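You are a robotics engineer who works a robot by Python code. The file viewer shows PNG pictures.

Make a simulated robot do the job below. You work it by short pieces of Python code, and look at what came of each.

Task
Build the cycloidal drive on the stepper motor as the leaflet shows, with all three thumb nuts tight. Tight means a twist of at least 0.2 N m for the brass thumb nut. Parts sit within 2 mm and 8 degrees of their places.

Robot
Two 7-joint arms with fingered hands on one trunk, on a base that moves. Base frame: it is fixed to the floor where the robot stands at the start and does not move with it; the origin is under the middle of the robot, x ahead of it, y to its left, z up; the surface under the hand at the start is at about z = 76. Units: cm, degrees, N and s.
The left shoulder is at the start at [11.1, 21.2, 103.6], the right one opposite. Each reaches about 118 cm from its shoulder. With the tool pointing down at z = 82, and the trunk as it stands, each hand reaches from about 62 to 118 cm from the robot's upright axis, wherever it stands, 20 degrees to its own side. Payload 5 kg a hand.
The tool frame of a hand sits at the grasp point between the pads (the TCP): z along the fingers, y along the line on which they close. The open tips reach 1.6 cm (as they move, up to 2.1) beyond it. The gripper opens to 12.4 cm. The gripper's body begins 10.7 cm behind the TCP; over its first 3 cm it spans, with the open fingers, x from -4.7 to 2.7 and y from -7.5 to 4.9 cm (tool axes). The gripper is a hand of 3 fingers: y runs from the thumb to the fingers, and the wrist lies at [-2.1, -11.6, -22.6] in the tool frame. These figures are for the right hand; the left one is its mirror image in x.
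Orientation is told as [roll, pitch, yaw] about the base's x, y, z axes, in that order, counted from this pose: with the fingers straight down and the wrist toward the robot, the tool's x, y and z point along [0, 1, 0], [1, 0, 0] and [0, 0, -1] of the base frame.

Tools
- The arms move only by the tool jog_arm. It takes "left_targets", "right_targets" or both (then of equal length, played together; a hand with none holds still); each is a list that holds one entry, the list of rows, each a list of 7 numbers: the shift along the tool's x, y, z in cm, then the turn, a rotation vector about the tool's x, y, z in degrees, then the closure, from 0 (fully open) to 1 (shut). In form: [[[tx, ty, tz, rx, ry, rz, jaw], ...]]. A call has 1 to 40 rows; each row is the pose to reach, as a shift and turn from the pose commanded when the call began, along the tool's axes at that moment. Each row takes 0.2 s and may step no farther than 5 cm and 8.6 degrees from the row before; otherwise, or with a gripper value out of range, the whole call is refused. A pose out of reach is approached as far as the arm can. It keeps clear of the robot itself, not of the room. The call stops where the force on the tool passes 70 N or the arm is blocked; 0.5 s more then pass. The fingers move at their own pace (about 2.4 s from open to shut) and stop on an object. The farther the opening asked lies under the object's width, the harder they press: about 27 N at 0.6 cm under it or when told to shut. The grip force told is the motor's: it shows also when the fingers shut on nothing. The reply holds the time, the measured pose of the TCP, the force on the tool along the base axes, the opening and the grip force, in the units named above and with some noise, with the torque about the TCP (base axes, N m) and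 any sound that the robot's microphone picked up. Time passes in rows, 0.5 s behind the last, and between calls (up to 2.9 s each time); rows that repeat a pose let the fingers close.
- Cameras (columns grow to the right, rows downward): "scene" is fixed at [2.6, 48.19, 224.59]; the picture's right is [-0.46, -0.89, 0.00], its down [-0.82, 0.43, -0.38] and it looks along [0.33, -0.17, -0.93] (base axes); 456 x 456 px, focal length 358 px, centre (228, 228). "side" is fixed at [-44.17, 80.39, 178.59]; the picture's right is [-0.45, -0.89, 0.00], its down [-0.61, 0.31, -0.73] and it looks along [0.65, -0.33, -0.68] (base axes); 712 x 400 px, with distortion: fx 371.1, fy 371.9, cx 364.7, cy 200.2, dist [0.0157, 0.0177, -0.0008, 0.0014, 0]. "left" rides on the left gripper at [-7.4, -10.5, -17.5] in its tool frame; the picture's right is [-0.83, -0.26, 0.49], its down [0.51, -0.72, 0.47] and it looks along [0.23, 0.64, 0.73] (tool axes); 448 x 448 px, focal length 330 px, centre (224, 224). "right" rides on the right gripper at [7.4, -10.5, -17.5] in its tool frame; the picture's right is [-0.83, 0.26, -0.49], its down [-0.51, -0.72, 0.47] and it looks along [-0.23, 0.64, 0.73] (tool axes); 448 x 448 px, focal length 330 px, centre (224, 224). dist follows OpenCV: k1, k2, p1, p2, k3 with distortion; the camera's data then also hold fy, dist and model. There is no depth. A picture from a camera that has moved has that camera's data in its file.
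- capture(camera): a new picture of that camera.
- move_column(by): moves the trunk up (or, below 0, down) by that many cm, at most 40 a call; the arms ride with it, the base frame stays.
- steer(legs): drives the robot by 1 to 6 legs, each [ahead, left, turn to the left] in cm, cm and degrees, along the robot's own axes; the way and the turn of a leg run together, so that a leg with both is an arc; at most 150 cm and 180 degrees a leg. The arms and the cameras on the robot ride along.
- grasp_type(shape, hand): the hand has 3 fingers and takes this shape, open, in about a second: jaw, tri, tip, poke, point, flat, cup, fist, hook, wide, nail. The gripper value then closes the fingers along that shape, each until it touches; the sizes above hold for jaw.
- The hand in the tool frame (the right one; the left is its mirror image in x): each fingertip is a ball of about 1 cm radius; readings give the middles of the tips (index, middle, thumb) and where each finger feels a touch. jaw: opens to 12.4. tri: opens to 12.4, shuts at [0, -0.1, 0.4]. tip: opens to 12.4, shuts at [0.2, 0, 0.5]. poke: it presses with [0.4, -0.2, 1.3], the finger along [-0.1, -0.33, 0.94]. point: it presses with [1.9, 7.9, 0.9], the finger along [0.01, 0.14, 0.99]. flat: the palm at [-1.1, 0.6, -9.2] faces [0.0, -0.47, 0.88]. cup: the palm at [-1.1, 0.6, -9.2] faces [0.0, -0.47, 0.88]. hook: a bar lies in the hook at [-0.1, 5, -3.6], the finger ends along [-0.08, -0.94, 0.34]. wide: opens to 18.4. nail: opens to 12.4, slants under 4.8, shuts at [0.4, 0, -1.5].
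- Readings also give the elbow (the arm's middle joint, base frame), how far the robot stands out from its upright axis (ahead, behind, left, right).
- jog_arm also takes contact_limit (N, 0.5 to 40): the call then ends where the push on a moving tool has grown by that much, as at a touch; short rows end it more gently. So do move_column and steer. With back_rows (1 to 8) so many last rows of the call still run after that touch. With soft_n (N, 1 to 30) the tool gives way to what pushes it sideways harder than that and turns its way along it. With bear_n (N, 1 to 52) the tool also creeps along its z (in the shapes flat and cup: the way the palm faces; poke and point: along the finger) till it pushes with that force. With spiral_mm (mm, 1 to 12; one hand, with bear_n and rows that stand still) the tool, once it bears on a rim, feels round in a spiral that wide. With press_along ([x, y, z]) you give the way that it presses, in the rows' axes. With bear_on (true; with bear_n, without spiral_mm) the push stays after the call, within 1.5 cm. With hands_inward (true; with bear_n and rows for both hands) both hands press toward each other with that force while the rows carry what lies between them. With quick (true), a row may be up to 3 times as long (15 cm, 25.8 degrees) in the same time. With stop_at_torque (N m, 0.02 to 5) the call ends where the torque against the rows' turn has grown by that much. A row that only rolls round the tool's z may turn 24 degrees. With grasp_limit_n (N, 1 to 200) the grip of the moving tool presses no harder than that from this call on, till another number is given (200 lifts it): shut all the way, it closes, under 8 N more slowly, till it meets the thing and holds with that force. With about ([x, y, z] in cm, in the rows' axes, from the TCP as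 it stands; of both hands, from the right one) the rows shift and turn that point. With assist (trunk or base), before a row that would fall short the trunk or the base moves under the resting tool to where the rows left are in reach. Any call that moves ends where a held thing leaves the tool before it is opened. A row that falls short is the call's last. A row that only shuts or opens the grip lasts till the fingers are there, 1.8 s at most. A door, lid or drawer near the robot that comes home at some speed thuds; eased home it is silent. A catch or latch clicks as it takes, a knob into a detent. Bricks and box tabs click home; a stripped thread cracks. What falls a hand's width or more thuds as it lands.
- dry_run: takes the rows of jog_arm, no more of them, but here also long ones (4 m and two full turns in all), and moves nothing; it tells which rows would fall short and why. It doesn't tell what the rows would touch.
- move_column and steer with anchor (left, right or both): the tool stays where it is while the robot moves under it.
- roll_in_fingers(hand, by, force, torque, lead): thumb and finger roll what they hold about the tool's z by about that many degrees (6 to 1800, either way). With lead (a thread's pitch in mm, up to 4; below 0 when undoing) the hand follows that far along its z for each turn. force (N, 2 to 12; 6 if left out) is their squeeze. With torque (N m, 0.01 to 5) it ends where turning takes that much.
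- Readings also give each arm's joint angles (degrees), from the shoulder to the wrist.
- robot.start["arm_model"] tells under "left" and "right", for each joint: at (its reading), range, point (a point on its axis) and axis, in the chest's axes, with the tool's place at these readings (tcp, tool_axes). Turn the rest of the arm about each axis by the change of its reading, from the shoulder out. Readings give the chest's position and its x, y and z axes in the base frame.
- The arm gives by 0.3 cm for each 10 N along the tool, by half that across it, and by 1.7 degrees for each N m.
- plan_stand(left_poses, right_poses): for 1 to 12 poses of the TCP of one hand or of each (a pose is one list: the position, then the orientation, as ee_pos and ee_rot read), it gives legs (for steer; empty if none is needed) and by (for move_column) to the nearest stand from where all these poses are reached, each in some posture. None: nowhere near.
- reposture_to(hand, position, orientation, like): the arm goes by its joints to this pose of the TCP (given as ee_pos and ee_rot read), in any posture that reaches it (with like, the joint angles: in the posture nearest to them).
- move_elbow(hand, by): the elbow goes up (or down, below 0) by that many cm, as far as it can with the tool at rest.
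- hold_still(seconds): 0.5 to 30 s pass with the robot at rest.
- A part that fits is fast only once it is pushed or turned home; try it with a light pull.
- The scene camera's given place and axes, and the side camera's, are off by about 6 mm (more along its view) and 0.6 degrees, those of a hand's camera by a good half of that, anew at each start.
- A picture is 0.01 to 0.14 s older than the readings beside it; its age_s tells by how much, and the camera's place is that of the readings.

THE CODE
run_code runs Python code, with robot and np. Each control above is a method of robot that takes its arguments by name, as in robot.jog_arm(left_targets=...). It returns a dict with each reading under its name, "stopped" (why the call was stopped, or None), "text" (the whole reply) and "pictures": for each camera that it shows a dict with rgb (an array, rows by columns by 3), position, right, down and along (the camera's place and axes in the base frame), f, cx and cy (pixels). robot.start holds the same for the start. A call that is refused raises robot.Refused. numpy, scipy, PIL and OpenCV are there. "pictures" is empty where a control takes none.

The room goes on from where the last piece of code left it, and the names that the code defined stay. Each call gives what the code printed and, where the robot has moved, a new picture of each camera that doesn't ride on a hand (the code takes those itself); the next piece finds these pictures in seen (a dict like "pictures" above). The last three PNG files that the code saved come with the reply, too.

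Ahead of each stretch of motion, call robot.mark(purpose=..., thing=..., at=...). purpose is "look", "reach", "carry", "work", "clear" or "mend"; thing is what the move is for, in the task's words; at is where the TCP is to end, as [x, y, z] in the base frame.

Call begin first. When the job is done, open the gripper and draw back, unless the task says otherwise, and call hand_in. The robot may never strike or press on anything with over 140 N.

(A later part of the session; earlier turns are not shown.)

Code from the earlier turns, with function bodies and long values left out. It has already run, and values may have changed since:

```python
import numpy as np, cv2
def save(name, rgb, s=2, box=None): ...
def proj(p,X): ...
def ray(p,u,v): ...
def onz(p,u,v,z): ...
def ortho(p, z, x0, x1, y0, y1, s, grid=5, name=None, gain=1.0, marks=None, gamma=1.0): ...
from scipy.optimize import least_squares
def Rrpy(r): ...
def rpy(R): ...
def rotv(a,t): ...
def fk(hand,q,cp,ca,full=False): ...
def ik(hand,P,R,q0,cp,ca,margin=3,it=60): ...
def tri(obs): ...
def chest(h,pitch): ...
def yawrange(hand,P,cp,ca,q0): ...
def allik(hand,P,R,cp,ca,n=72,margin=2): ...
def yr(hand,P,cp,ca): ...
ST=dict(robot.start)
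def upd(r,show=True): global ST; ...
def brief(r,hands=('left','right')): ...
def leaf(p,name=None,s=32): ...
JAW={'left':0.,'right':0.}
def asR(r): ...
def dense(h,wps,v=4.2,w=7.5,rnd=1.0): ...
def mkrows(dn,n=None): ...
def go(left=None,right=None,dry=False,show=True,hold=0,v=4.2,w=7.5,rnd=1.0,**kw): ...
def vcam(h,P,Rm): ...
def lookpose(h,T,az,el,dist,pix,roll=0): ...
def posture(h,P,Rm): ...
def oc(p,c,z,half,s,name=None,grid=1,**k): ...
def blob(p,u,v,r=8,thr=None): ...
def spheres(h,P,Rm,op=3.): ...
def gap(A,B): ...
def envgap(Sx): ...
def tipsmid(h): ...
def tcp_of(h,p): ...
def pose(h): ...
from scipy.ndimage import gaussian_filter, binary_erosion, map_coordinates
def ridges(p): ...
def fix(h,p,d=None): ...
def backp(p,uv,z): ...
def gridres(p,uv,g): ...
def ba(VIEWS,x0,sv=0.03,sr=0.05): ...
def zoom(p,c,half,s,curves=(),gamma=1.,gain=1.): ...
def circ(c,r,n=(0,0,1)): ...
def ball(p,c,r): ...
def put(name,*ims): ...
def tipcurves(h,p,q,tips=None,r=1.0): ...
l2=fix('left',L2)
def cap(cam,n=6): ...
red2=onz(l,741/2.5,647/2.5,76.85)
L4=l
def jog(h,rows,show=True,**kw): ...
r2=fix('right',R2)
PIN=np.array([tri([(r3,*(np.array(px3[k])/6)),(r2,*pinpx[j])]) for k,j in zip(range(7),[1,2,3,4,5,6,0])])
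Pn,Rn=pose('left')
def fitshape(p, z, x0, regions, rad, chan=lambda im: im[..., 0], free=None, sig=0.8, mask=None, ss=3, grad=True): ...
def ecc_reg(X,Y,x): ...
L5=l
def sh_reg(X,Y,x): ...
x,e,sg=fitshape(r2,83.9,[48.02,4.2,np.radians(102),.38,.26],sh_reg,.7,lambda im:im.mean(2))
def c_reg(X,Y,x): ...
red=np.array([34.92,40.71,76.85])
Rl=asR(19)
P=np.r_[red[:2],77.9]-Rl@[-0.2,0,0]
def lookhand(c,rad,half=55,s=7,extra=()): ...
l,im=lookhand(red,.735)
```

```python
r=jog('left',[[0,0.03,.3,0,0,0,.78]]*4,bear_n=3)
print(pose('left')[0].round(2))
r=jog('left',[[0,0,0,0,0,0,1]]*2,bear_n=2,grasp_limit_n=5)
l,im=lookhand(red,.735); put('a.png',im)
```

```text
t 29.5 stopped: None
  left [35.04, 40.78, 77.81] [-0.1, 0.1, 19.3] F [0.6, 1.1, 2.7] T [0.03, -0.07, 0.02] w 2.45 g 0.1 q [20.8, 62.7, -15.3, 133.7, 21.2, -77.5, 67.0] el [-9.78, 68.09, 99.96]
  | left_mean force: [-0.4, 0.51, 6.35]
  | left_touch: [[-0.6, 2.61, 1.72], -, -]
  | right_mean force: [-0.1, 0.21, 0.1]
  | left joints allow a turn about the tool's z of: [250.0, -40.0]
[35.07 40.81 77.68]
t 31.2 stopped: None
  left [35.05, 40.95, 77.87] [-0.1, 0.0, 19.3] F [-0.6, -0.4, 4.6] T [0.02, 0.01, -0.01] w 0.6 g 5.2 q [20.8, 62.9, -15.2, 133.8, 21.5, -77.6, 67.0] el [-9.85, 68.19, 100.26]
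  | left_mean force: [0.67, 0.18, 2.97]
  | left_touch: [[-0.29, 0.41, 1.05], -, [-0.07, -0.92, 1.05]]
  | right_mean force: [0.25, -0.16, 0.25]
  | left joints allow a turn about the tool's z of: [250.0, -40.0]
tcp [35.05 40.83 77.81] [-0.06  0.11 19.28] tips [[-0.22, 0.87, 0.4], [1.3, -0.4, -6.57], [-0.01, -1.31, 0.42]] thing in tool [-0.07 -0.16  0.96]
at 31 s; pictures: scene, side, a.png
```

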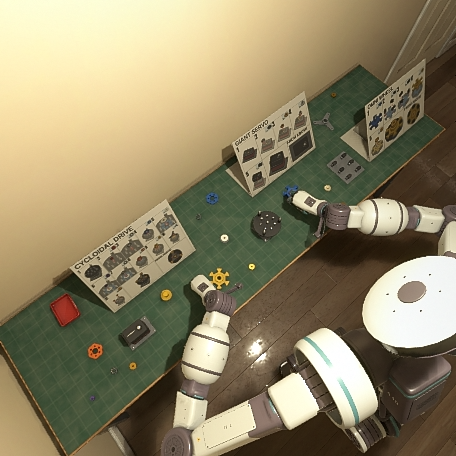

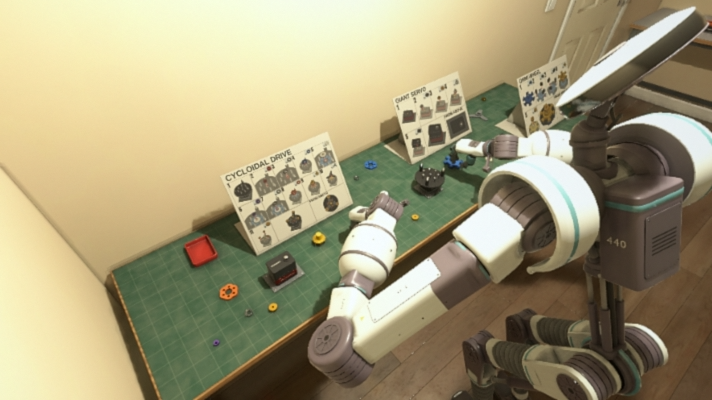

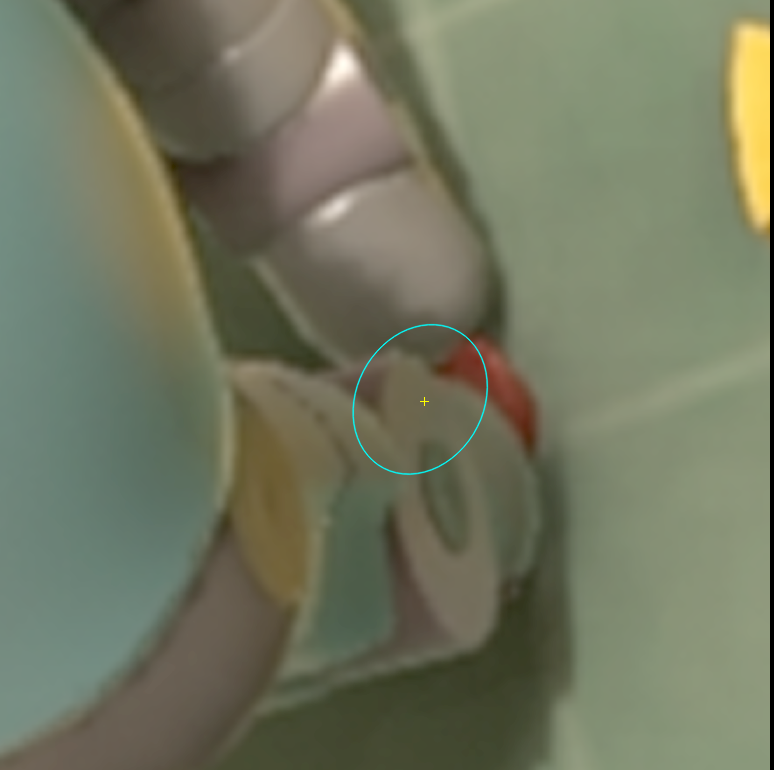

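```python
robot.mark(purpose='mend',thing='red eccentric (nail pinch, turned so the thumb passes between the ring pins)',at=[35.1,40.9,81])
r=jog('left',[[0,0,0,0,0,0,.8]]*2,show=False)
Pn,Rn=pose('left')
r=go([(Pn+[0,0,1.5],19,.7,1.2),([35.1,40.9,81.3],6,.6)],rnd=.7,show=False)
upd(robot.grasp_type(shape='nail',hand='left')); JAW['left']=0.; print(ST['left_fingertips'])
l=cap('left'); L6=l
put('a.png',zoom(l,(224,224),224,1.8,[circ(red,.77)],gamma=.7),oc(l,red,76.85,1.4,280,marks=[(*red[:2],.735)],gamma=.7))
```

```text
t 35.1 stopped: None
  left [35.21, 41.06, 81.28] [0.1, 0.0, 6.0] F [0.6, 0.9, 0.7] T [0.02, 0.0, 0.02] w 11.65 g 0.1 q [18.5, 71.1, -11.2, 134.9, 31.2, -67.3, 58.1] el [-9.55, 71.27, 106.29]
  right [50.09, -11.5, 82.73] [-14.8, -17.7, 24.0] F [-0.7, 0.2, -0.1] T [0.02, -0.01, 0.04] w 1.71 g 0.1 q [65.6, 54.0, -60.4, 125.8, 9.3, -62.1, 47.0] el [9.04, -53.21, 99.38]
[[0.01, 7.03, 0.3], [1.3, -0.28, -5.67], [0.04, -7.16, 0.23]]
at 36 s; pictures: scene, side, a.png
```

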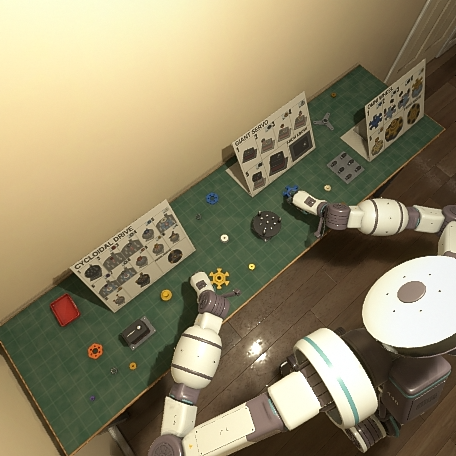

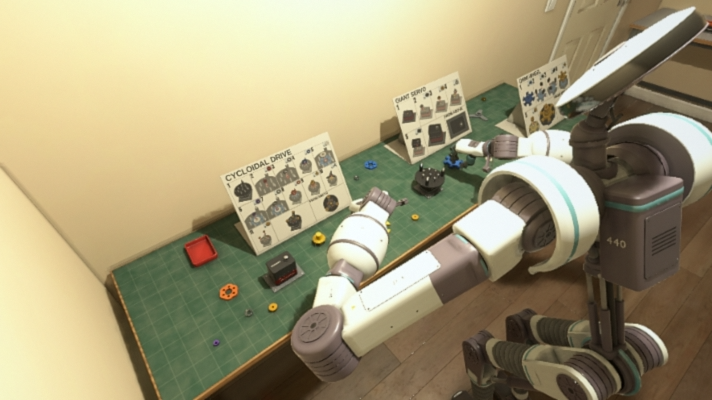

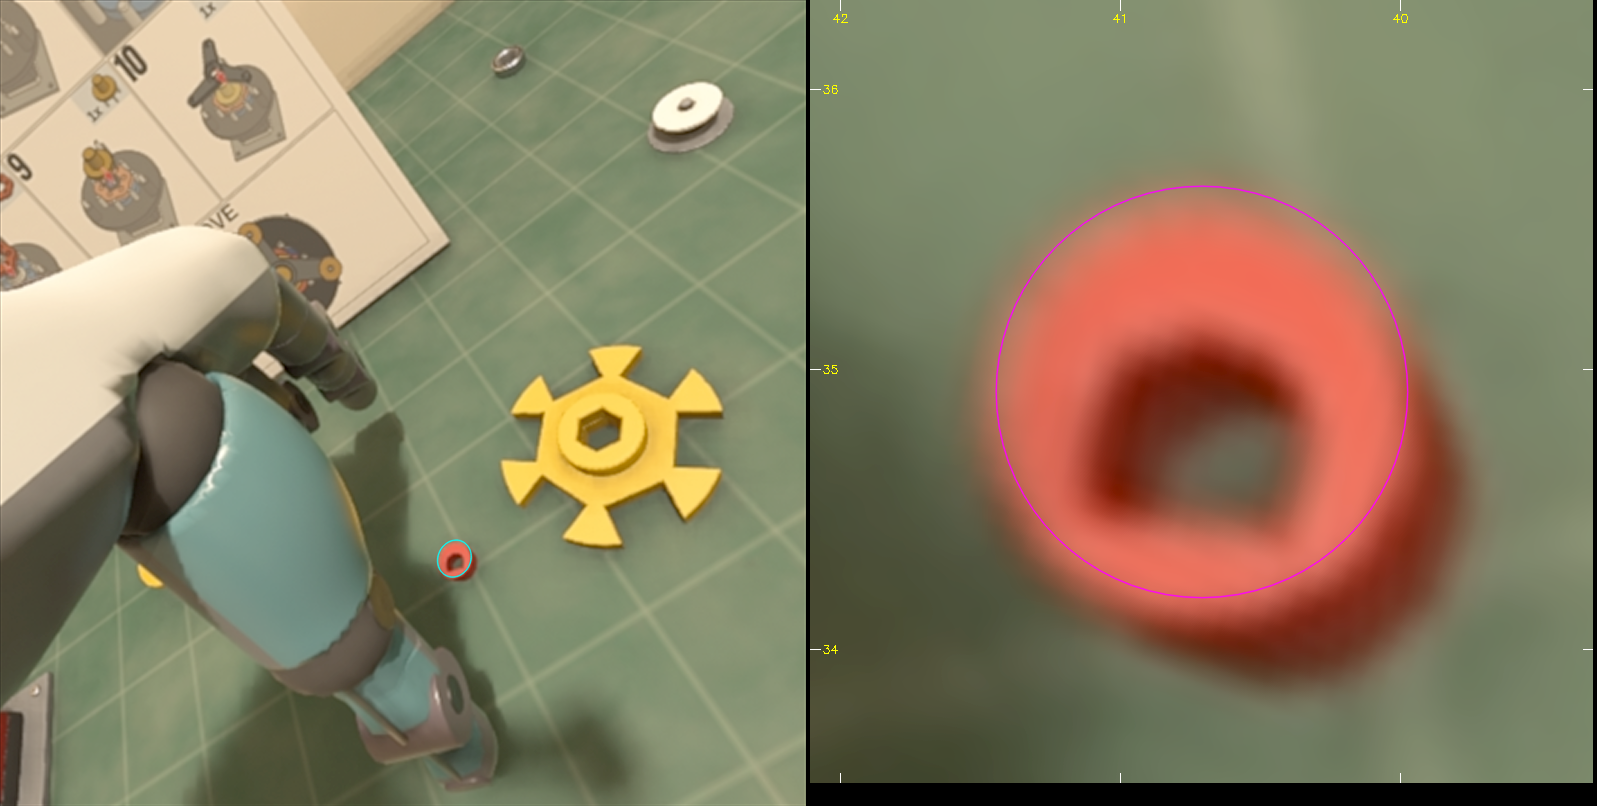

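```python
x,e,sg=fitshape(L6,76.85,[34.88,40.72,0,.74,.15,.41,.27],ecc_reg,1.0,free=[0,1,2]); print(x.round(3),np.degrees(x[2]).round(1),e,sg)
red=np.array([x[0],x[1],76.85]); y0=np.degrees(x[2]); Rl=asR(y0); P=np.r_[red[:2],76.3]-Rl@[-0.42,-0.12,0]
robot.mark(purpose='reach',thing='red eccentric',at=[*P[:2].round(1),75.5])
r=go([(P+[0,0,2.2],y0,.78,.35),(P,y0,.78,.7)],rnd=.7)
l,im=lookhand(red,.735); put('a.png',im,oc(l,red,76.85,1.4,260,marks=[(*red[:2],.735)],gamma=.7))
x,e,sg=fitshape(l,76.85,[*red[:2],0,.74,.15,.41,.27],ecc_reg,.9,free=[0,1,2]); print(x.round(3),np.degrees(x[2]).round(1),e,sg)
```

```text
[34.852 40.712 -0.11   0.74   0.15   0.41   0.27 ] -6.3 6.1 0.96
t 39.1 stopped: None
  left [35.13, 40.95, 76.2] [0.0, -0.3, -6.4] F [0.0, -0.8, 0.1] T [-0.02, 0.03, -0.01] w 2.79 g 0.1 q [15.2, 72.5, -13.9, 129.6, 32.6, -52.8, 46.9] el [-10.27, 71.75, 107.2]
  | left joints allow a turn about the tool's z of: [220.0, -70.0]
tcp [35.08 41.08 76.23] [ 0.09 -0.24 -6.41] tips [[-0.49, 2.37, -1.51], [1.3, -0.28, -5.67], [-0.23, -2.5, -1.75]] thing in tool [-0.39 -0.18 -0.62]
[34.934 40.643 -0.075  0.74   0.15   0.41   0.27 ] -4.3 11.2 0.85
at 39 s; pictures: scene, side, a.png
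```

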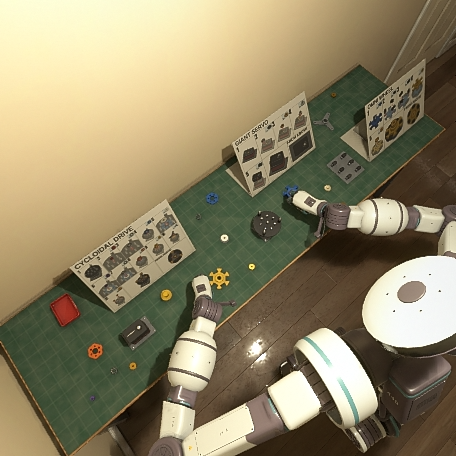

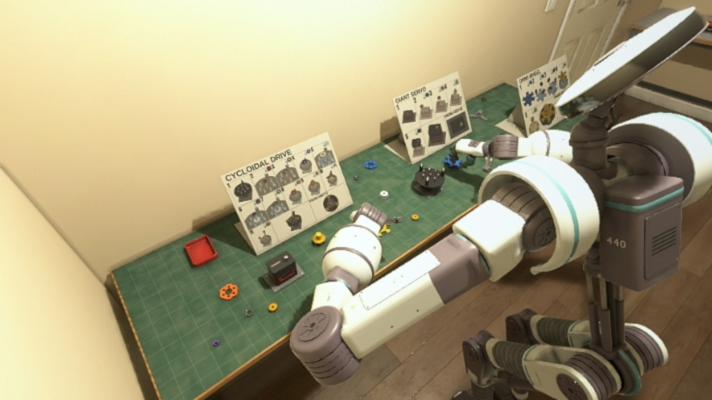

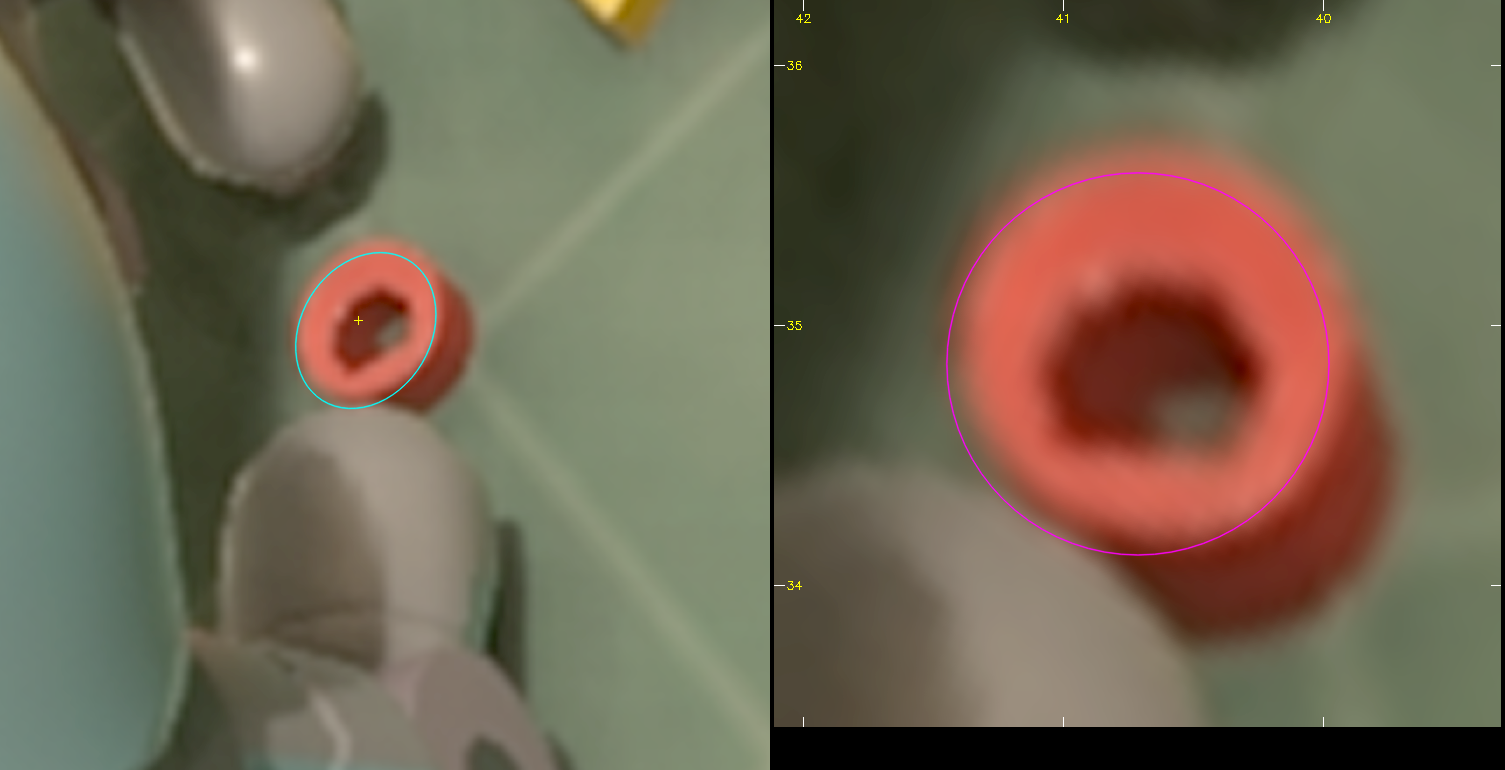

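```python
r=jog('left',[[-.06,0.02,.4,0,0,0,.78]]+[[-.06,0.02,.6,0,0,0,.78]]*3,bear_n=3)
print(pose('left')[0].round(2))
r=jog('left',[[0,0,0,0,0,0,1]]*2,bear_n=3,grasp_limit_n=5)
l,im0=lookhand([34.93,40.64,76.85],.735)
robot.mark(purpose='carry',thing='red eccentric',at=[48,4.5,84.5])
r=jog('left',[[0,0,-.8,0,0,0,1],[0,0,-1.6,0,0,0,1],[0,0,-2.4,0,0,0,1]])
Pn,Rn=pose('left')
l,im=lookhand(Pn+Rn@[-.37,-.17,-1.33],.735); put('a.png',im0,im)
```

```text
t 40.0 stopped: None
  left [35.2, 40.99, 75.46] [-0.2, -0.3, -6.4] F [0.2, 2.2, 3.7] T [-0.03, 0.0, 0.01] w 2.82 g 0.0 q [15.5, 71.4, -14.6, 129.0, 31.8, -52.7, 46.5] el [-10.39, 71.51, 106.42]
  | left_mean force: [0.45, 1.04, 3.99]
  | left_touch: [[-0.99, 1.84, -0.47], -, [-0.38, -2.38, -0.62]]
  | right_mean force: [0.31, 0.22, -0.07]
  | left joints allow a turn about the tool's z of: [220.0, -70.0]
[35.11 40.91 75.5 ]
t 40.9 stopped: None
  left [35.23, 40.98, 75.48] [-0.2, -0.3, -6.4] F [2.9, -0.6, 3.8] T [-0.05, -0.04, 0.06] w 1.5 g 0.1 q [15.6, 71.4, -14.6, 129.0, 31.9, -52.7, 46.4] el [-10.39, 71.51, 106.42]
  | left_mean force: [0.99, 0.08, 3.49]
  | left_touch: [[-1.05, 0.9, -0.49], -, -]
  | right_mean force: [0.24, 0.62, 0.39]
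  | left joints allow a turn about the tool's z of: [220.0, -70.0]
tcp [35.13 40.9  75.52] [-0.02 -0.38 -6.37] tips [[-0.64, 1.56, -1.5], [1.3, -0.28, -5.67], [-0.32, -1.92, -1.69]] thing in tool [-0.28 -0.16 -1.33]
t 42.0 stopped: None
  left [35.13, 40.94, 77.76] [0.1, -0.2, -6.4] F [-0.3, -0.3, -1.2] T [-0.01, 0.01, -0.02] w 0.67 g 0.0 q [15.4, 73.7, -12.8, 130.8, 34.0, -53.7, 47.4] el [-9.99, 71.75, 108.16]
  | left joints allow a turn about the tool's z of: [220.0, -70.0]
tcp [35.16 40.95 77.77] [ 0.06 -0.22 -6.39] tips [[-0.55, 0.97, -1.59], [1.21, -0.53, -6.57], [-0.3, -1.45, -1.68]] thing in tool [-0.37 -0.17 -1.33]
at 42 s; pictures: scene, side, a.png
```

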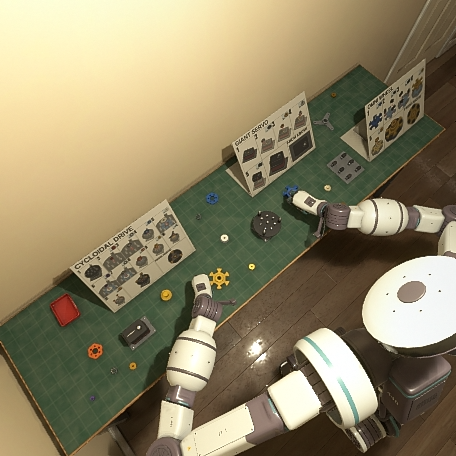

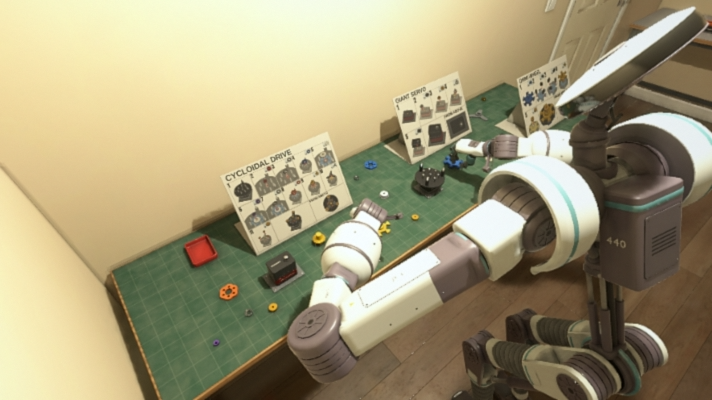

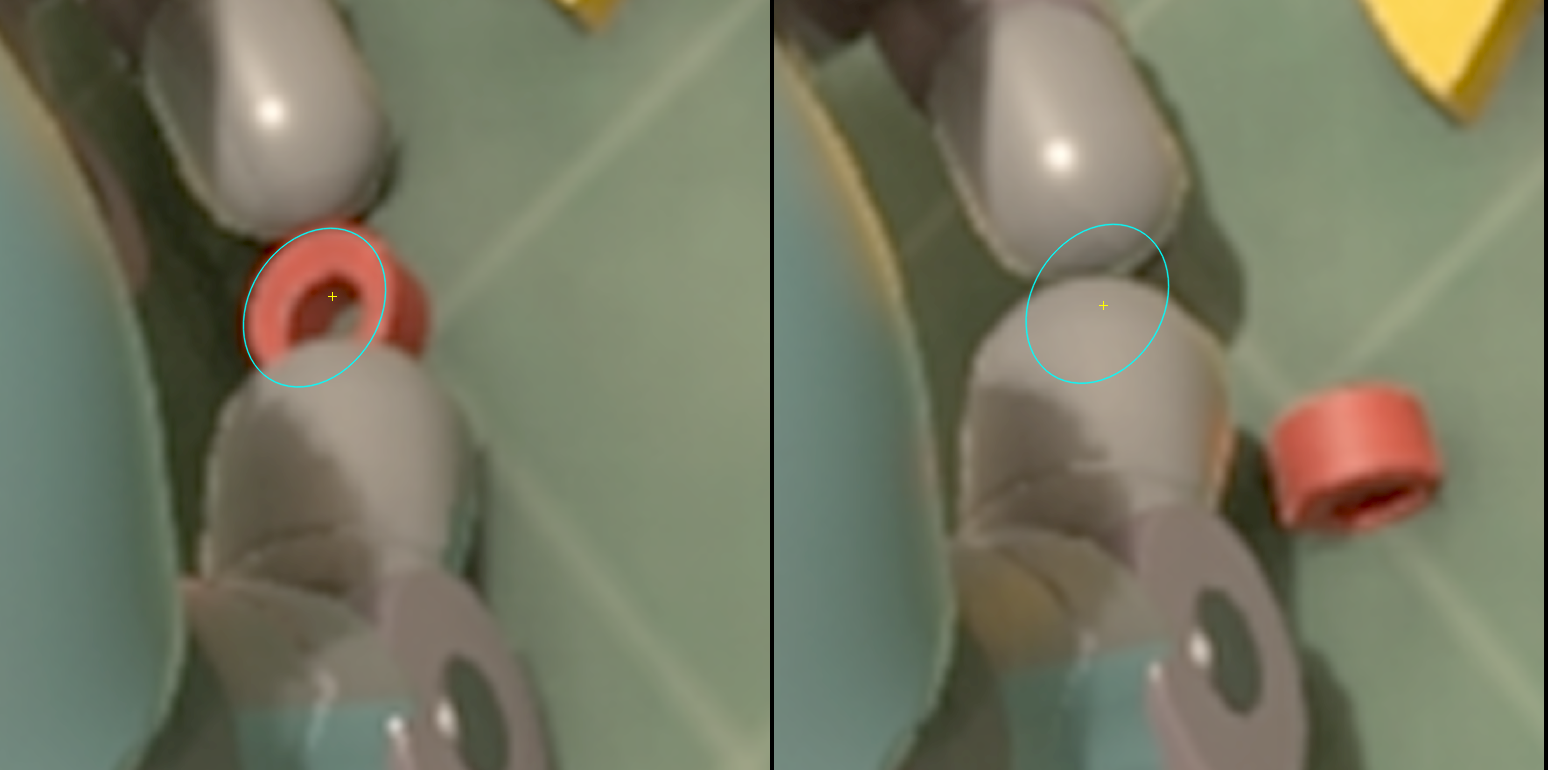

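```python
l=cap('left',10); L7=l
c=onz(l,222-55+(1355-774)/7,295-55+458/7,76.7); print(c)
put('a.png',zoom(l,c,25,16,gamma=.8),oc(l,c,76.7,1.6,250,gamma=.8))
```

```text
[33.57267026 39.73524415 76.7       ]
at 42 s; pictures: a.png
```

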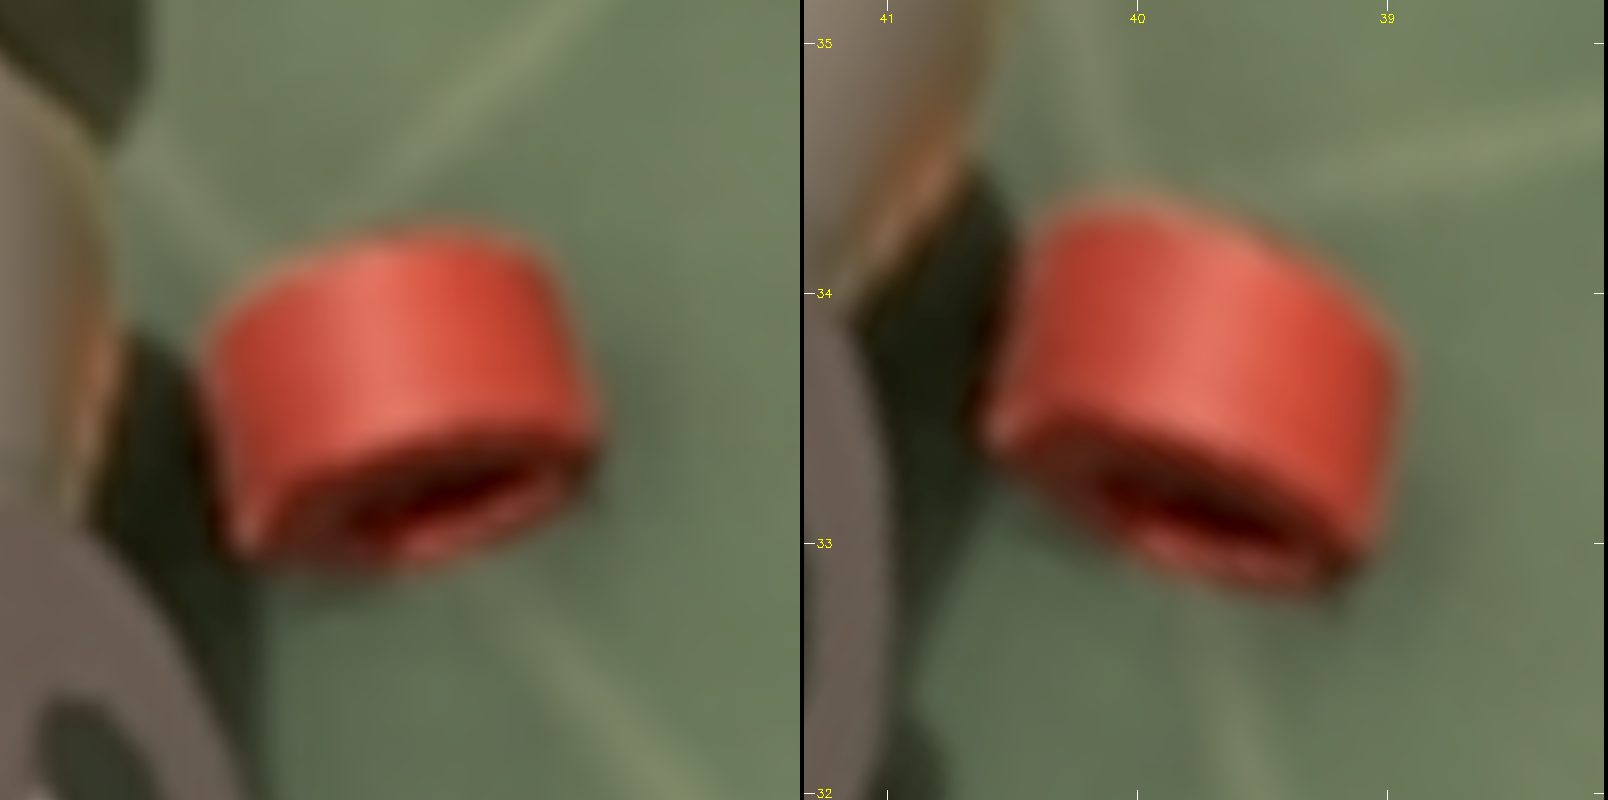

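```python
def lying(c,az,roll,H=.85):
    a=np.array([np.cos(np.radians(az)),np.sin(np.radians(az)),0]); left=np.array([-a[1],a[0],0]); up=np.array([0,0,1.])
    t=-np.cos(np.radians(roll))*up+np.sin(np.radians(roll))*left  # thin side
    s=np.cross(a,t); th=np.linspace(0,2*np.pi,61)[:,None]; f=np.array(c)-a*H/2
    hole=f+.15*t+np.minimum(.41*np.cos(th),.27)*t+.41*np.sin(th)*s
    return [circ(f,.735,a),circ(f+a*H,.735,a),(hole,(255,255,0))]
cc=[33.58,39.76,76.7]
ims=[zoom(l,cc,17,11,lying(cc,-16,ro),gamma=.5) for ro in(-80,-40,0,80)]
put('a.png',*ims)
put('b.png',zoom(l,cc,17,24,gamma=.5),zoom(l,cc,17,24,gain=2.2))
```

```text
at 42 s; pictures: a.png, b.png
```

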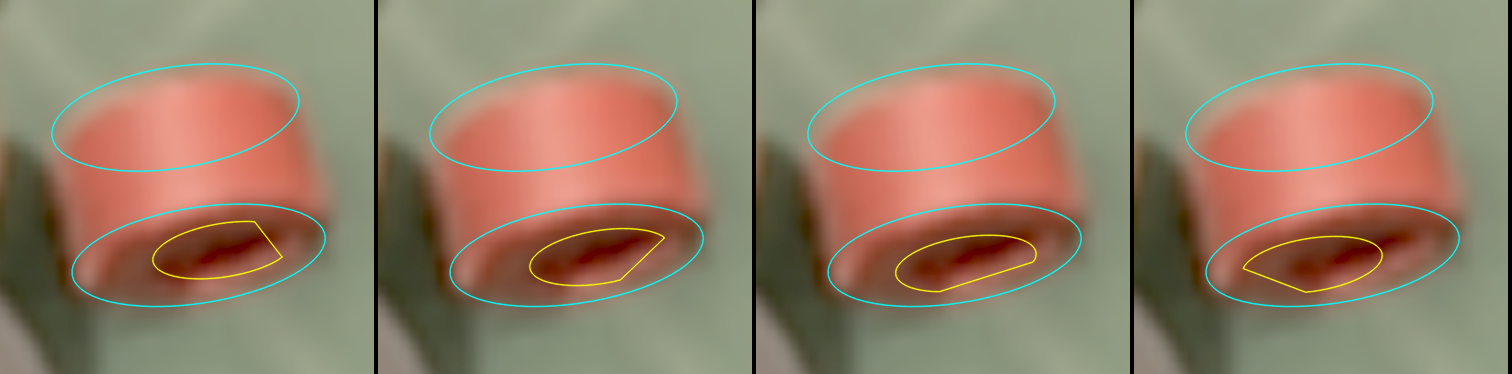

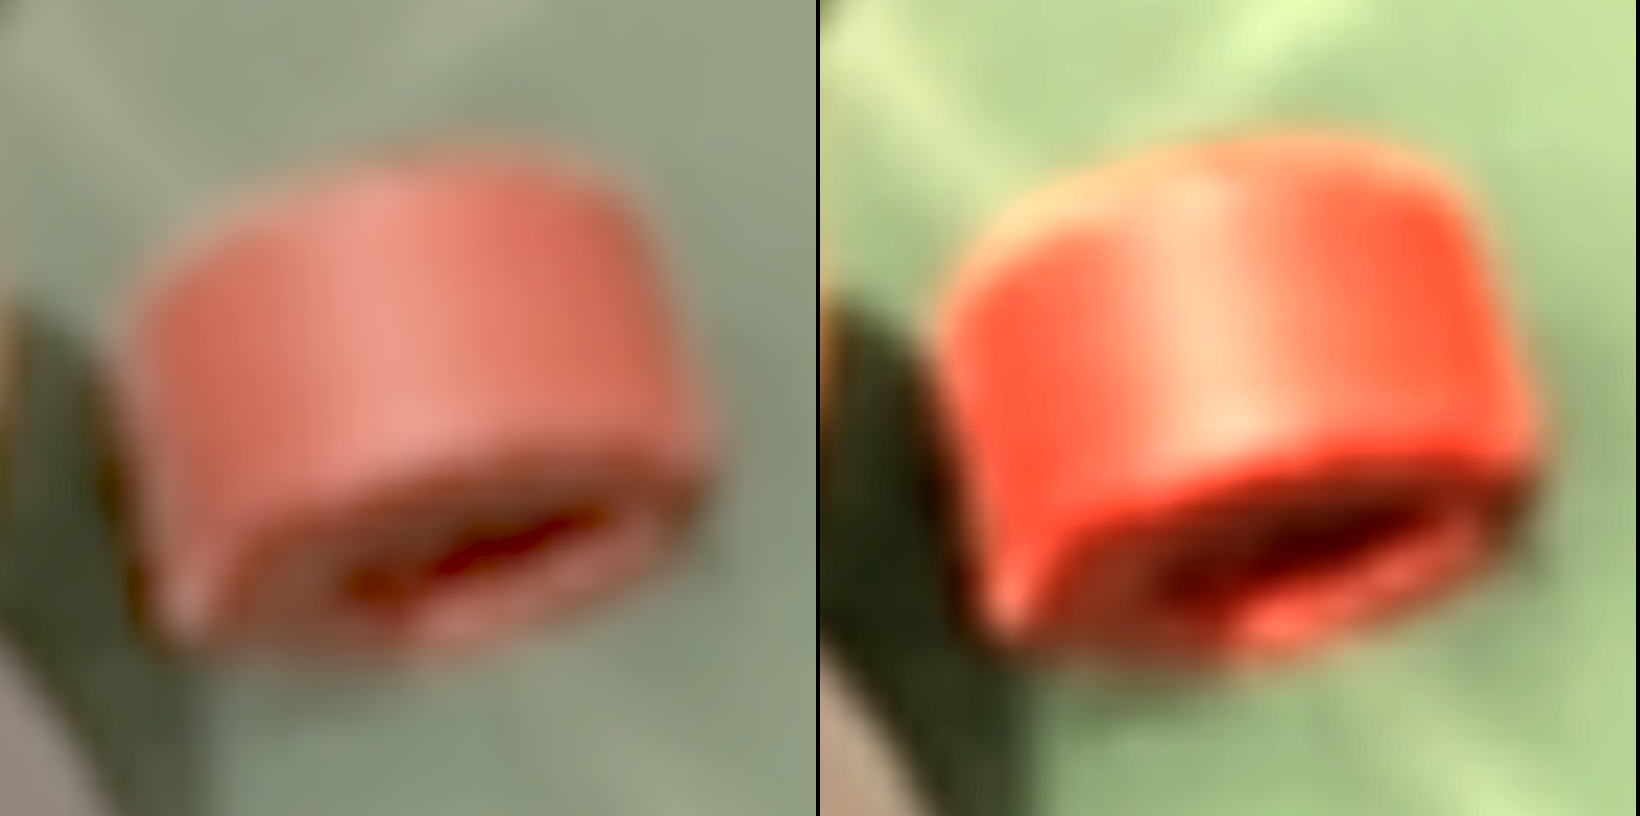

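```python
cc=np.array([33.55,39.72,76.7]); az=-14; Rl=asR(az); a=Rl[:,1]
P=np.r_[cc[:2],75.8]-a*(0.425+.55+1.13)-Rl@[-0.25,-2.65,0]
robot.mark(purpose='mend',thing='red eccentric (tip it back onto its base)',at=P.round(1).tolist())
Pn,Rn=pose('left')
r=go([([P[0],P[1],77.9],az,.74,.45),(P,az,.74,.7)],rnd=.7)
l,im=lookhand(cc,.05,extra=lying(cc,az,0)); put('a.png',im)
```

```text
t 44.2 stopped: None
  left [34.12, 39.87, 75.68] [-0.2, -0.2, -13.9] F [-0.2, 1.0, -0.4] T [0.02, -0.01, -0.03] w 3.21 g 0.1 q [15.0, 74.3, -15.4, 129.5, 35.9, -47.7, 40.5] el [-9.98, 71.83, 108.29]
  | left joints allow a turn about the tool's z of: [220.0, -80.0]
tcp [34.24 39.93 75.75] [ -0.2   -0.33 -13.87] tips [[-0.37, 2.65, -1.41], [1.27, -0.37, -5.76], [-0.27, -2.49, -1.77]] thing in tool [-0.38 -0.62 -0.96]
at 44 s; pictures: scene, side, a.png
```

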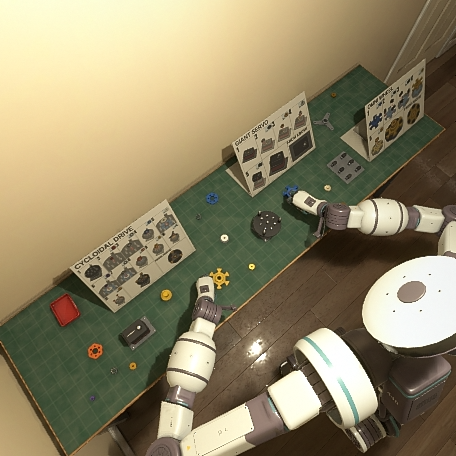

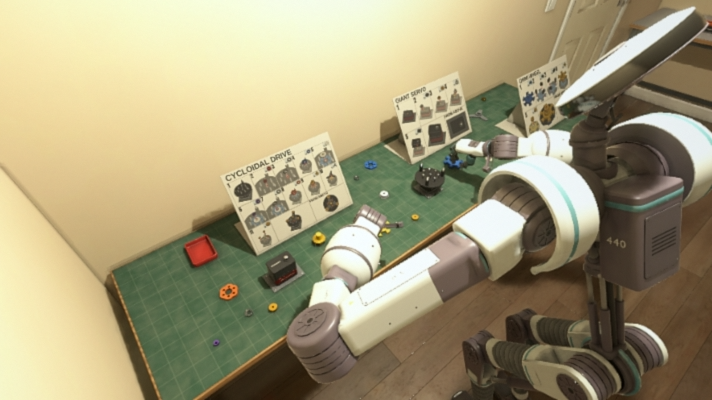

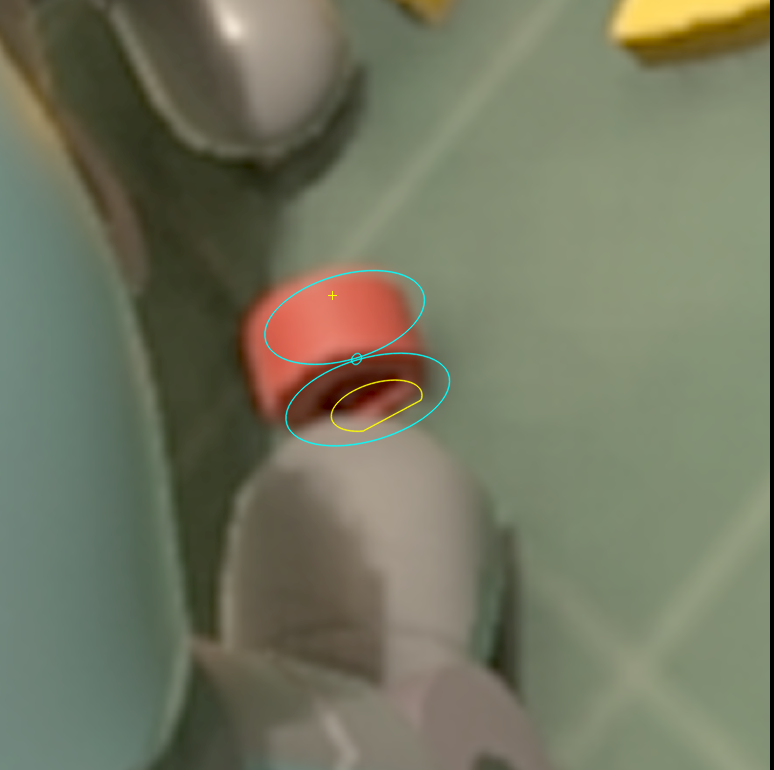

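```python
r=jog('left',[[.08,.25,0,0,0,0,.74],[.08,.5,-.05,0,0,0,.74],[.08,.7,-.13,0,0,0,.74],[.08,.9,-.2,0,0,0,.74],[.08,1.1,-.24,0,0,0,.74],[.08,1.3,-.26,0,0,0,.74],[.08,1.45,-.26,0,0,0,.74]])
l,im=lookhand(np.r_[(cc+a*1.16)[:2],76.85],.735); put('a.png',im)
```

```text
t 45.7 stopped: None
  left [35.51, 39.53, 75.99] [-0.2, -0.2, -13.9] F [0.9, 0.1, 0.8] T [0.02, 0.03, 0.02] w 3.21 g 0.1 q [18.8, 72.4, -17.0, 128.4, 37.5, -49.7, 38.2] el [-9.46, 71.34, 106.73]
  | left joints allow a turn about the tool's z of: [220.0, -80.0]
tcp [35.47 39.56 75.99] [ -0.11  -0.12 -13.87] tips [[-0.37, 2.65, -1.41], [1.27, -0.37, -5.76], [-0.27, -2.49, -1.77]] thing in tool [-0.31 -0.74 -0.86]
at 46 s; pictures: scene, side, a.png
```

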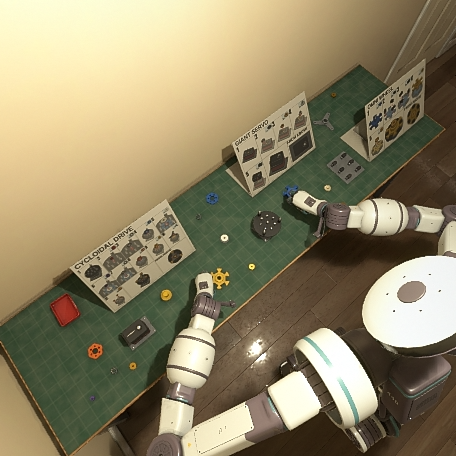

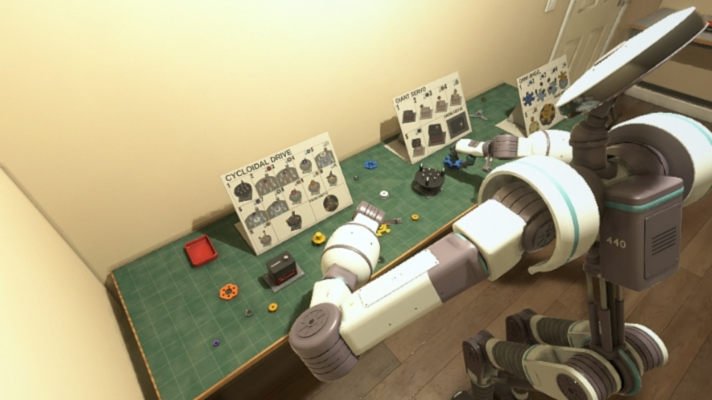

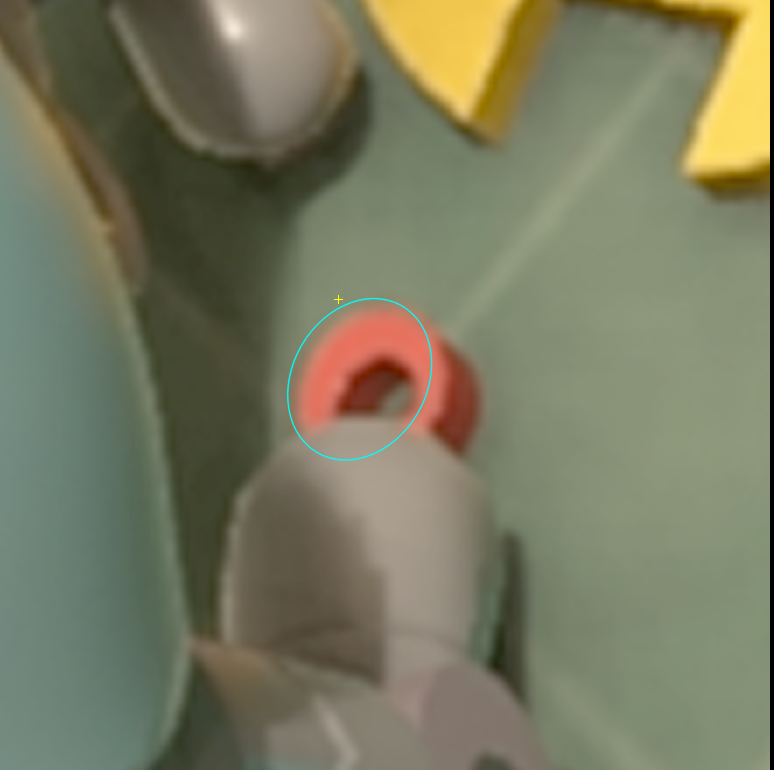

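```python
robot.mark(purpose='reach',thing='red eccentric',at=[34.8,39.7,75.6])
r=jog('left',[[-.05,-.4,0,0,0,0,.74],[-.05,-.75,0,0,0,0,.74]])
l=cap('left',10)
c0=np.r_[(cc+a*1.1)[:2],76.85]
x,e,sg=fitshape(l,76.85,[*c0[:2],-.2,.74,.15,.41,.27],ecc_reg,.92,free=[0,1,2]); print(x.round(3),np.degrees(x[2]).round(1),e,sg)
red=np.array([x[0],x[1],76.85]); l,im=lookhand(red,.735); put('a.png',im,oc(l,red,76.85,1.4,260,marks=[(*red[:2],.735)],gamma=.7))
```

```text
t 46.4 stopped: None
  left [34.84, 39.8, 76.07] [-0.1, -0.3, -13.9] F [0.7, -0.6, 1.0] T [-0.01, -0.04, 0.02] w 3.21 g 0.1 q [17.0, 73.4, -16.1, 129.1, 36.8, -48.9, 39.3] el [-9.67, 71.61, 108.06]
  | left joints allow a turn about the tool's z of: [220.0, -80.0]
[34.399 39.327 -0.148  0.74   0.15   0.41   0.27 ] -8.5 6.7 -1.0
tcp [34.73 39.59 75.98] [ -0.18  -0.2  -13.92] tips [[-0.37, 2.65, -1.41], [1.27, -0.37, -5.76], [-0.27, -2.49, -1.77]] thing in tool [-0.34 -0.25 -0.87]
at 46 s; pictures: scene, side, a.png
```

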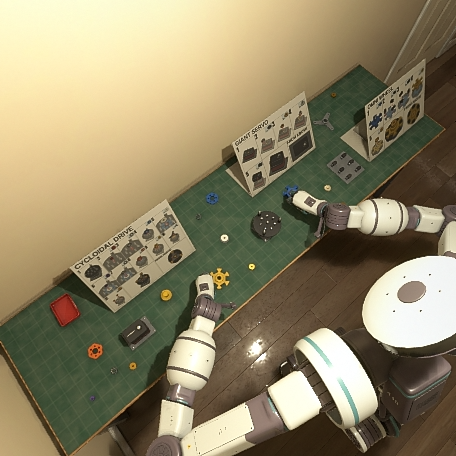

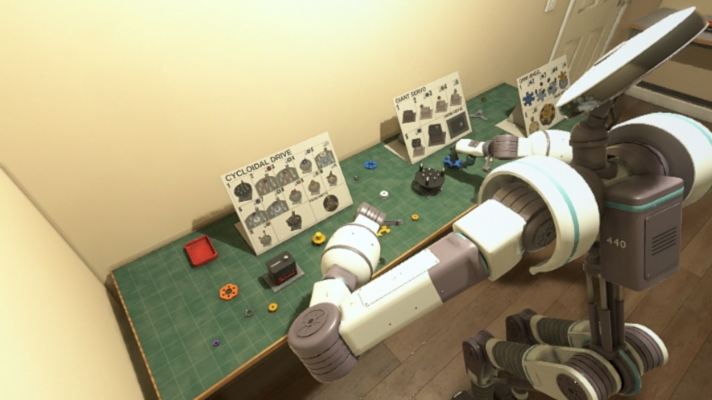

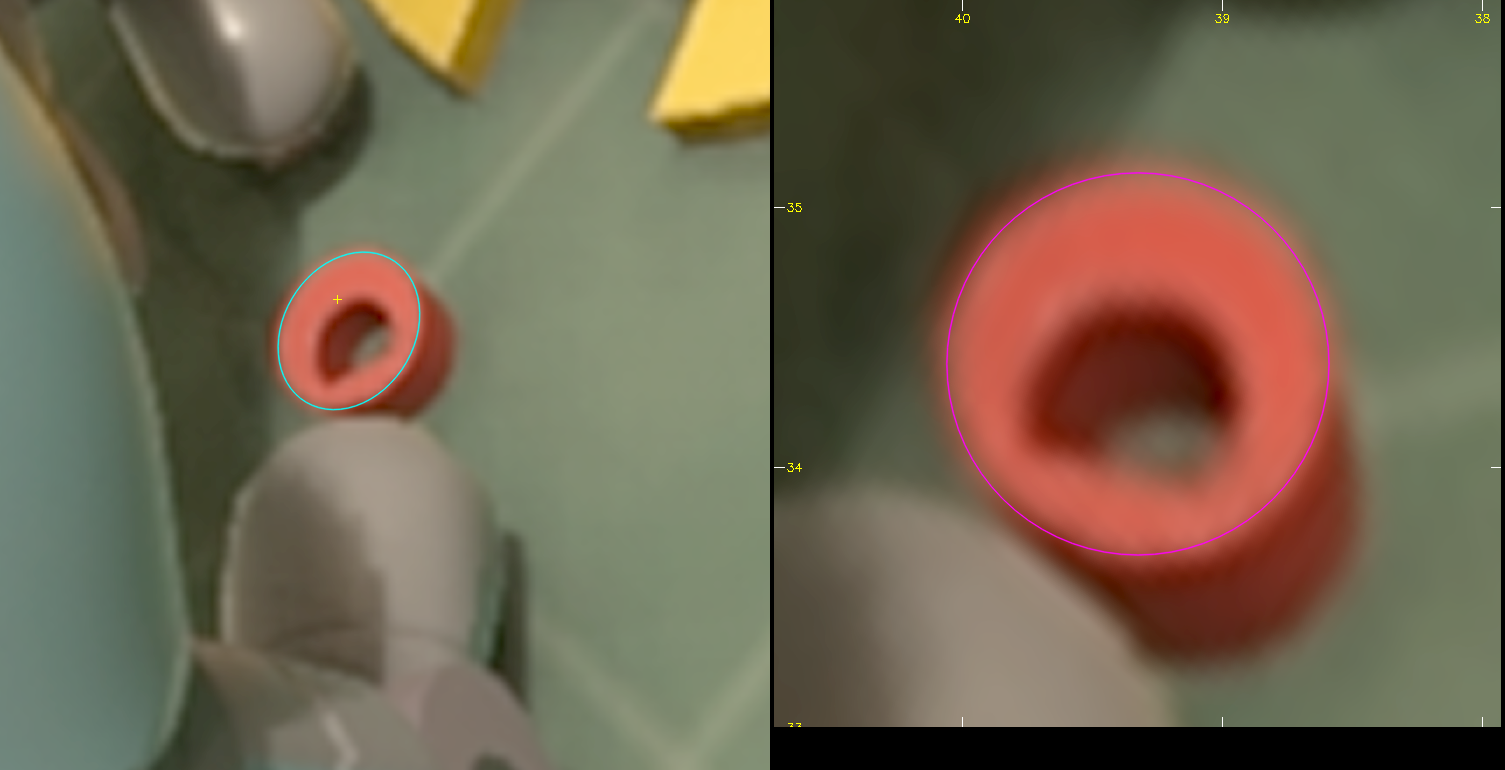

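```python
Pn,Rn=pose('left')
for uv in((365,0),(410,55),(465,92)):
    T=onz(l,222-55+uv[0]/7,295-55+uv[1]/7,76.6); print(T.round(2),(Rn.T@(T-Pn)).round(2))
```

```text
[37.45 37.5  76.6 ] [-1.37  3.15 -0.6 ]
[36.54 37.46 76.6 ] [-1.64  2.27 -0.6 ]
[35.76 37.24 76.6 ] [-2.04  1.57 -0.61]
at 46 s; pictures: none, as the robot has not moved
```

```python
def shut(h='left',lim=5,bear=3,n=7):
    for k in range(4):
        kw=dict(bear_n=bear) if bear else {}
        r=jog(h,[[0,0,0,0,0,0,1]]*(n if k==0 else 3),grasp_limit_n=lim,**kw)
        if r[h+'_gripper_force']>0.55*lim: return r
    raise RuntimeError('no grip')
r=jog('left',[[.04,-.04,.1,0,0,-2,.8],[.07,-.06,.25,0,0,-3.4,.8]]+[[.07,-.06,.35,0,0,-3.4,.8]]*2,bear_n=3)
print(pose('left')[0].round(2))
r=shut()
l,im0=lookhand(red,.735); put('a.png',im0)
```

```text
t 47.6 stopped: None
  left [34.86, 40.0, 75.53] [-0.2, 0.1, -10.8] F [-0.2, 1.9, 2.9] T [-0.05, -0.02, -0.02] w 2.49 g 0.0 q [16.8, 71.7, -15.9, 129.1, 34.6, -51.4, 41.9] el [-10.38, 71.54, 106.58]
  | left_touch: [[-0.99, 1.68, -0.48], -, -]
  | left joints allow a turn about the tool's z of: [220.0, -70.0]
[34.69 39.88 75.51]
t 49.9 stopped: None
  left [34.91, 39.86, 75.36] [-0.2, 0.1, -10.8] F [-0.4, 0.9, 2.9] T [-0.04, 0.0, 0.01] w 0.94 g 4.9 q [16.9, 71.7, -16.0, 129.1, 34.6, -51.4, 41.8] el [-10.38, 71.54, 106.58]
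  | left_mean force: [0.19, 0.18, 2.38]
  | left_touch: [[-0.73, 0.74, -1.09], -, [-0.42, -0.88, -1.37]]
  | right_mean force: [0.14, 0.09, 0.25]
  | left joints allow a turn about the tool's z of: [220.0, -70.0]
tcp [34.68 39.86 75.45] [ -0.07   0.18 -10.72] tips [[-0.68, 1.36, -1.54], [1.35, -0.39, -6.94], [-0.32, -1.71, -1.76]] thing in tool [-0.58 -0.19 -1.4 ]
at 50 s; pictures: scene, side, a.png
```

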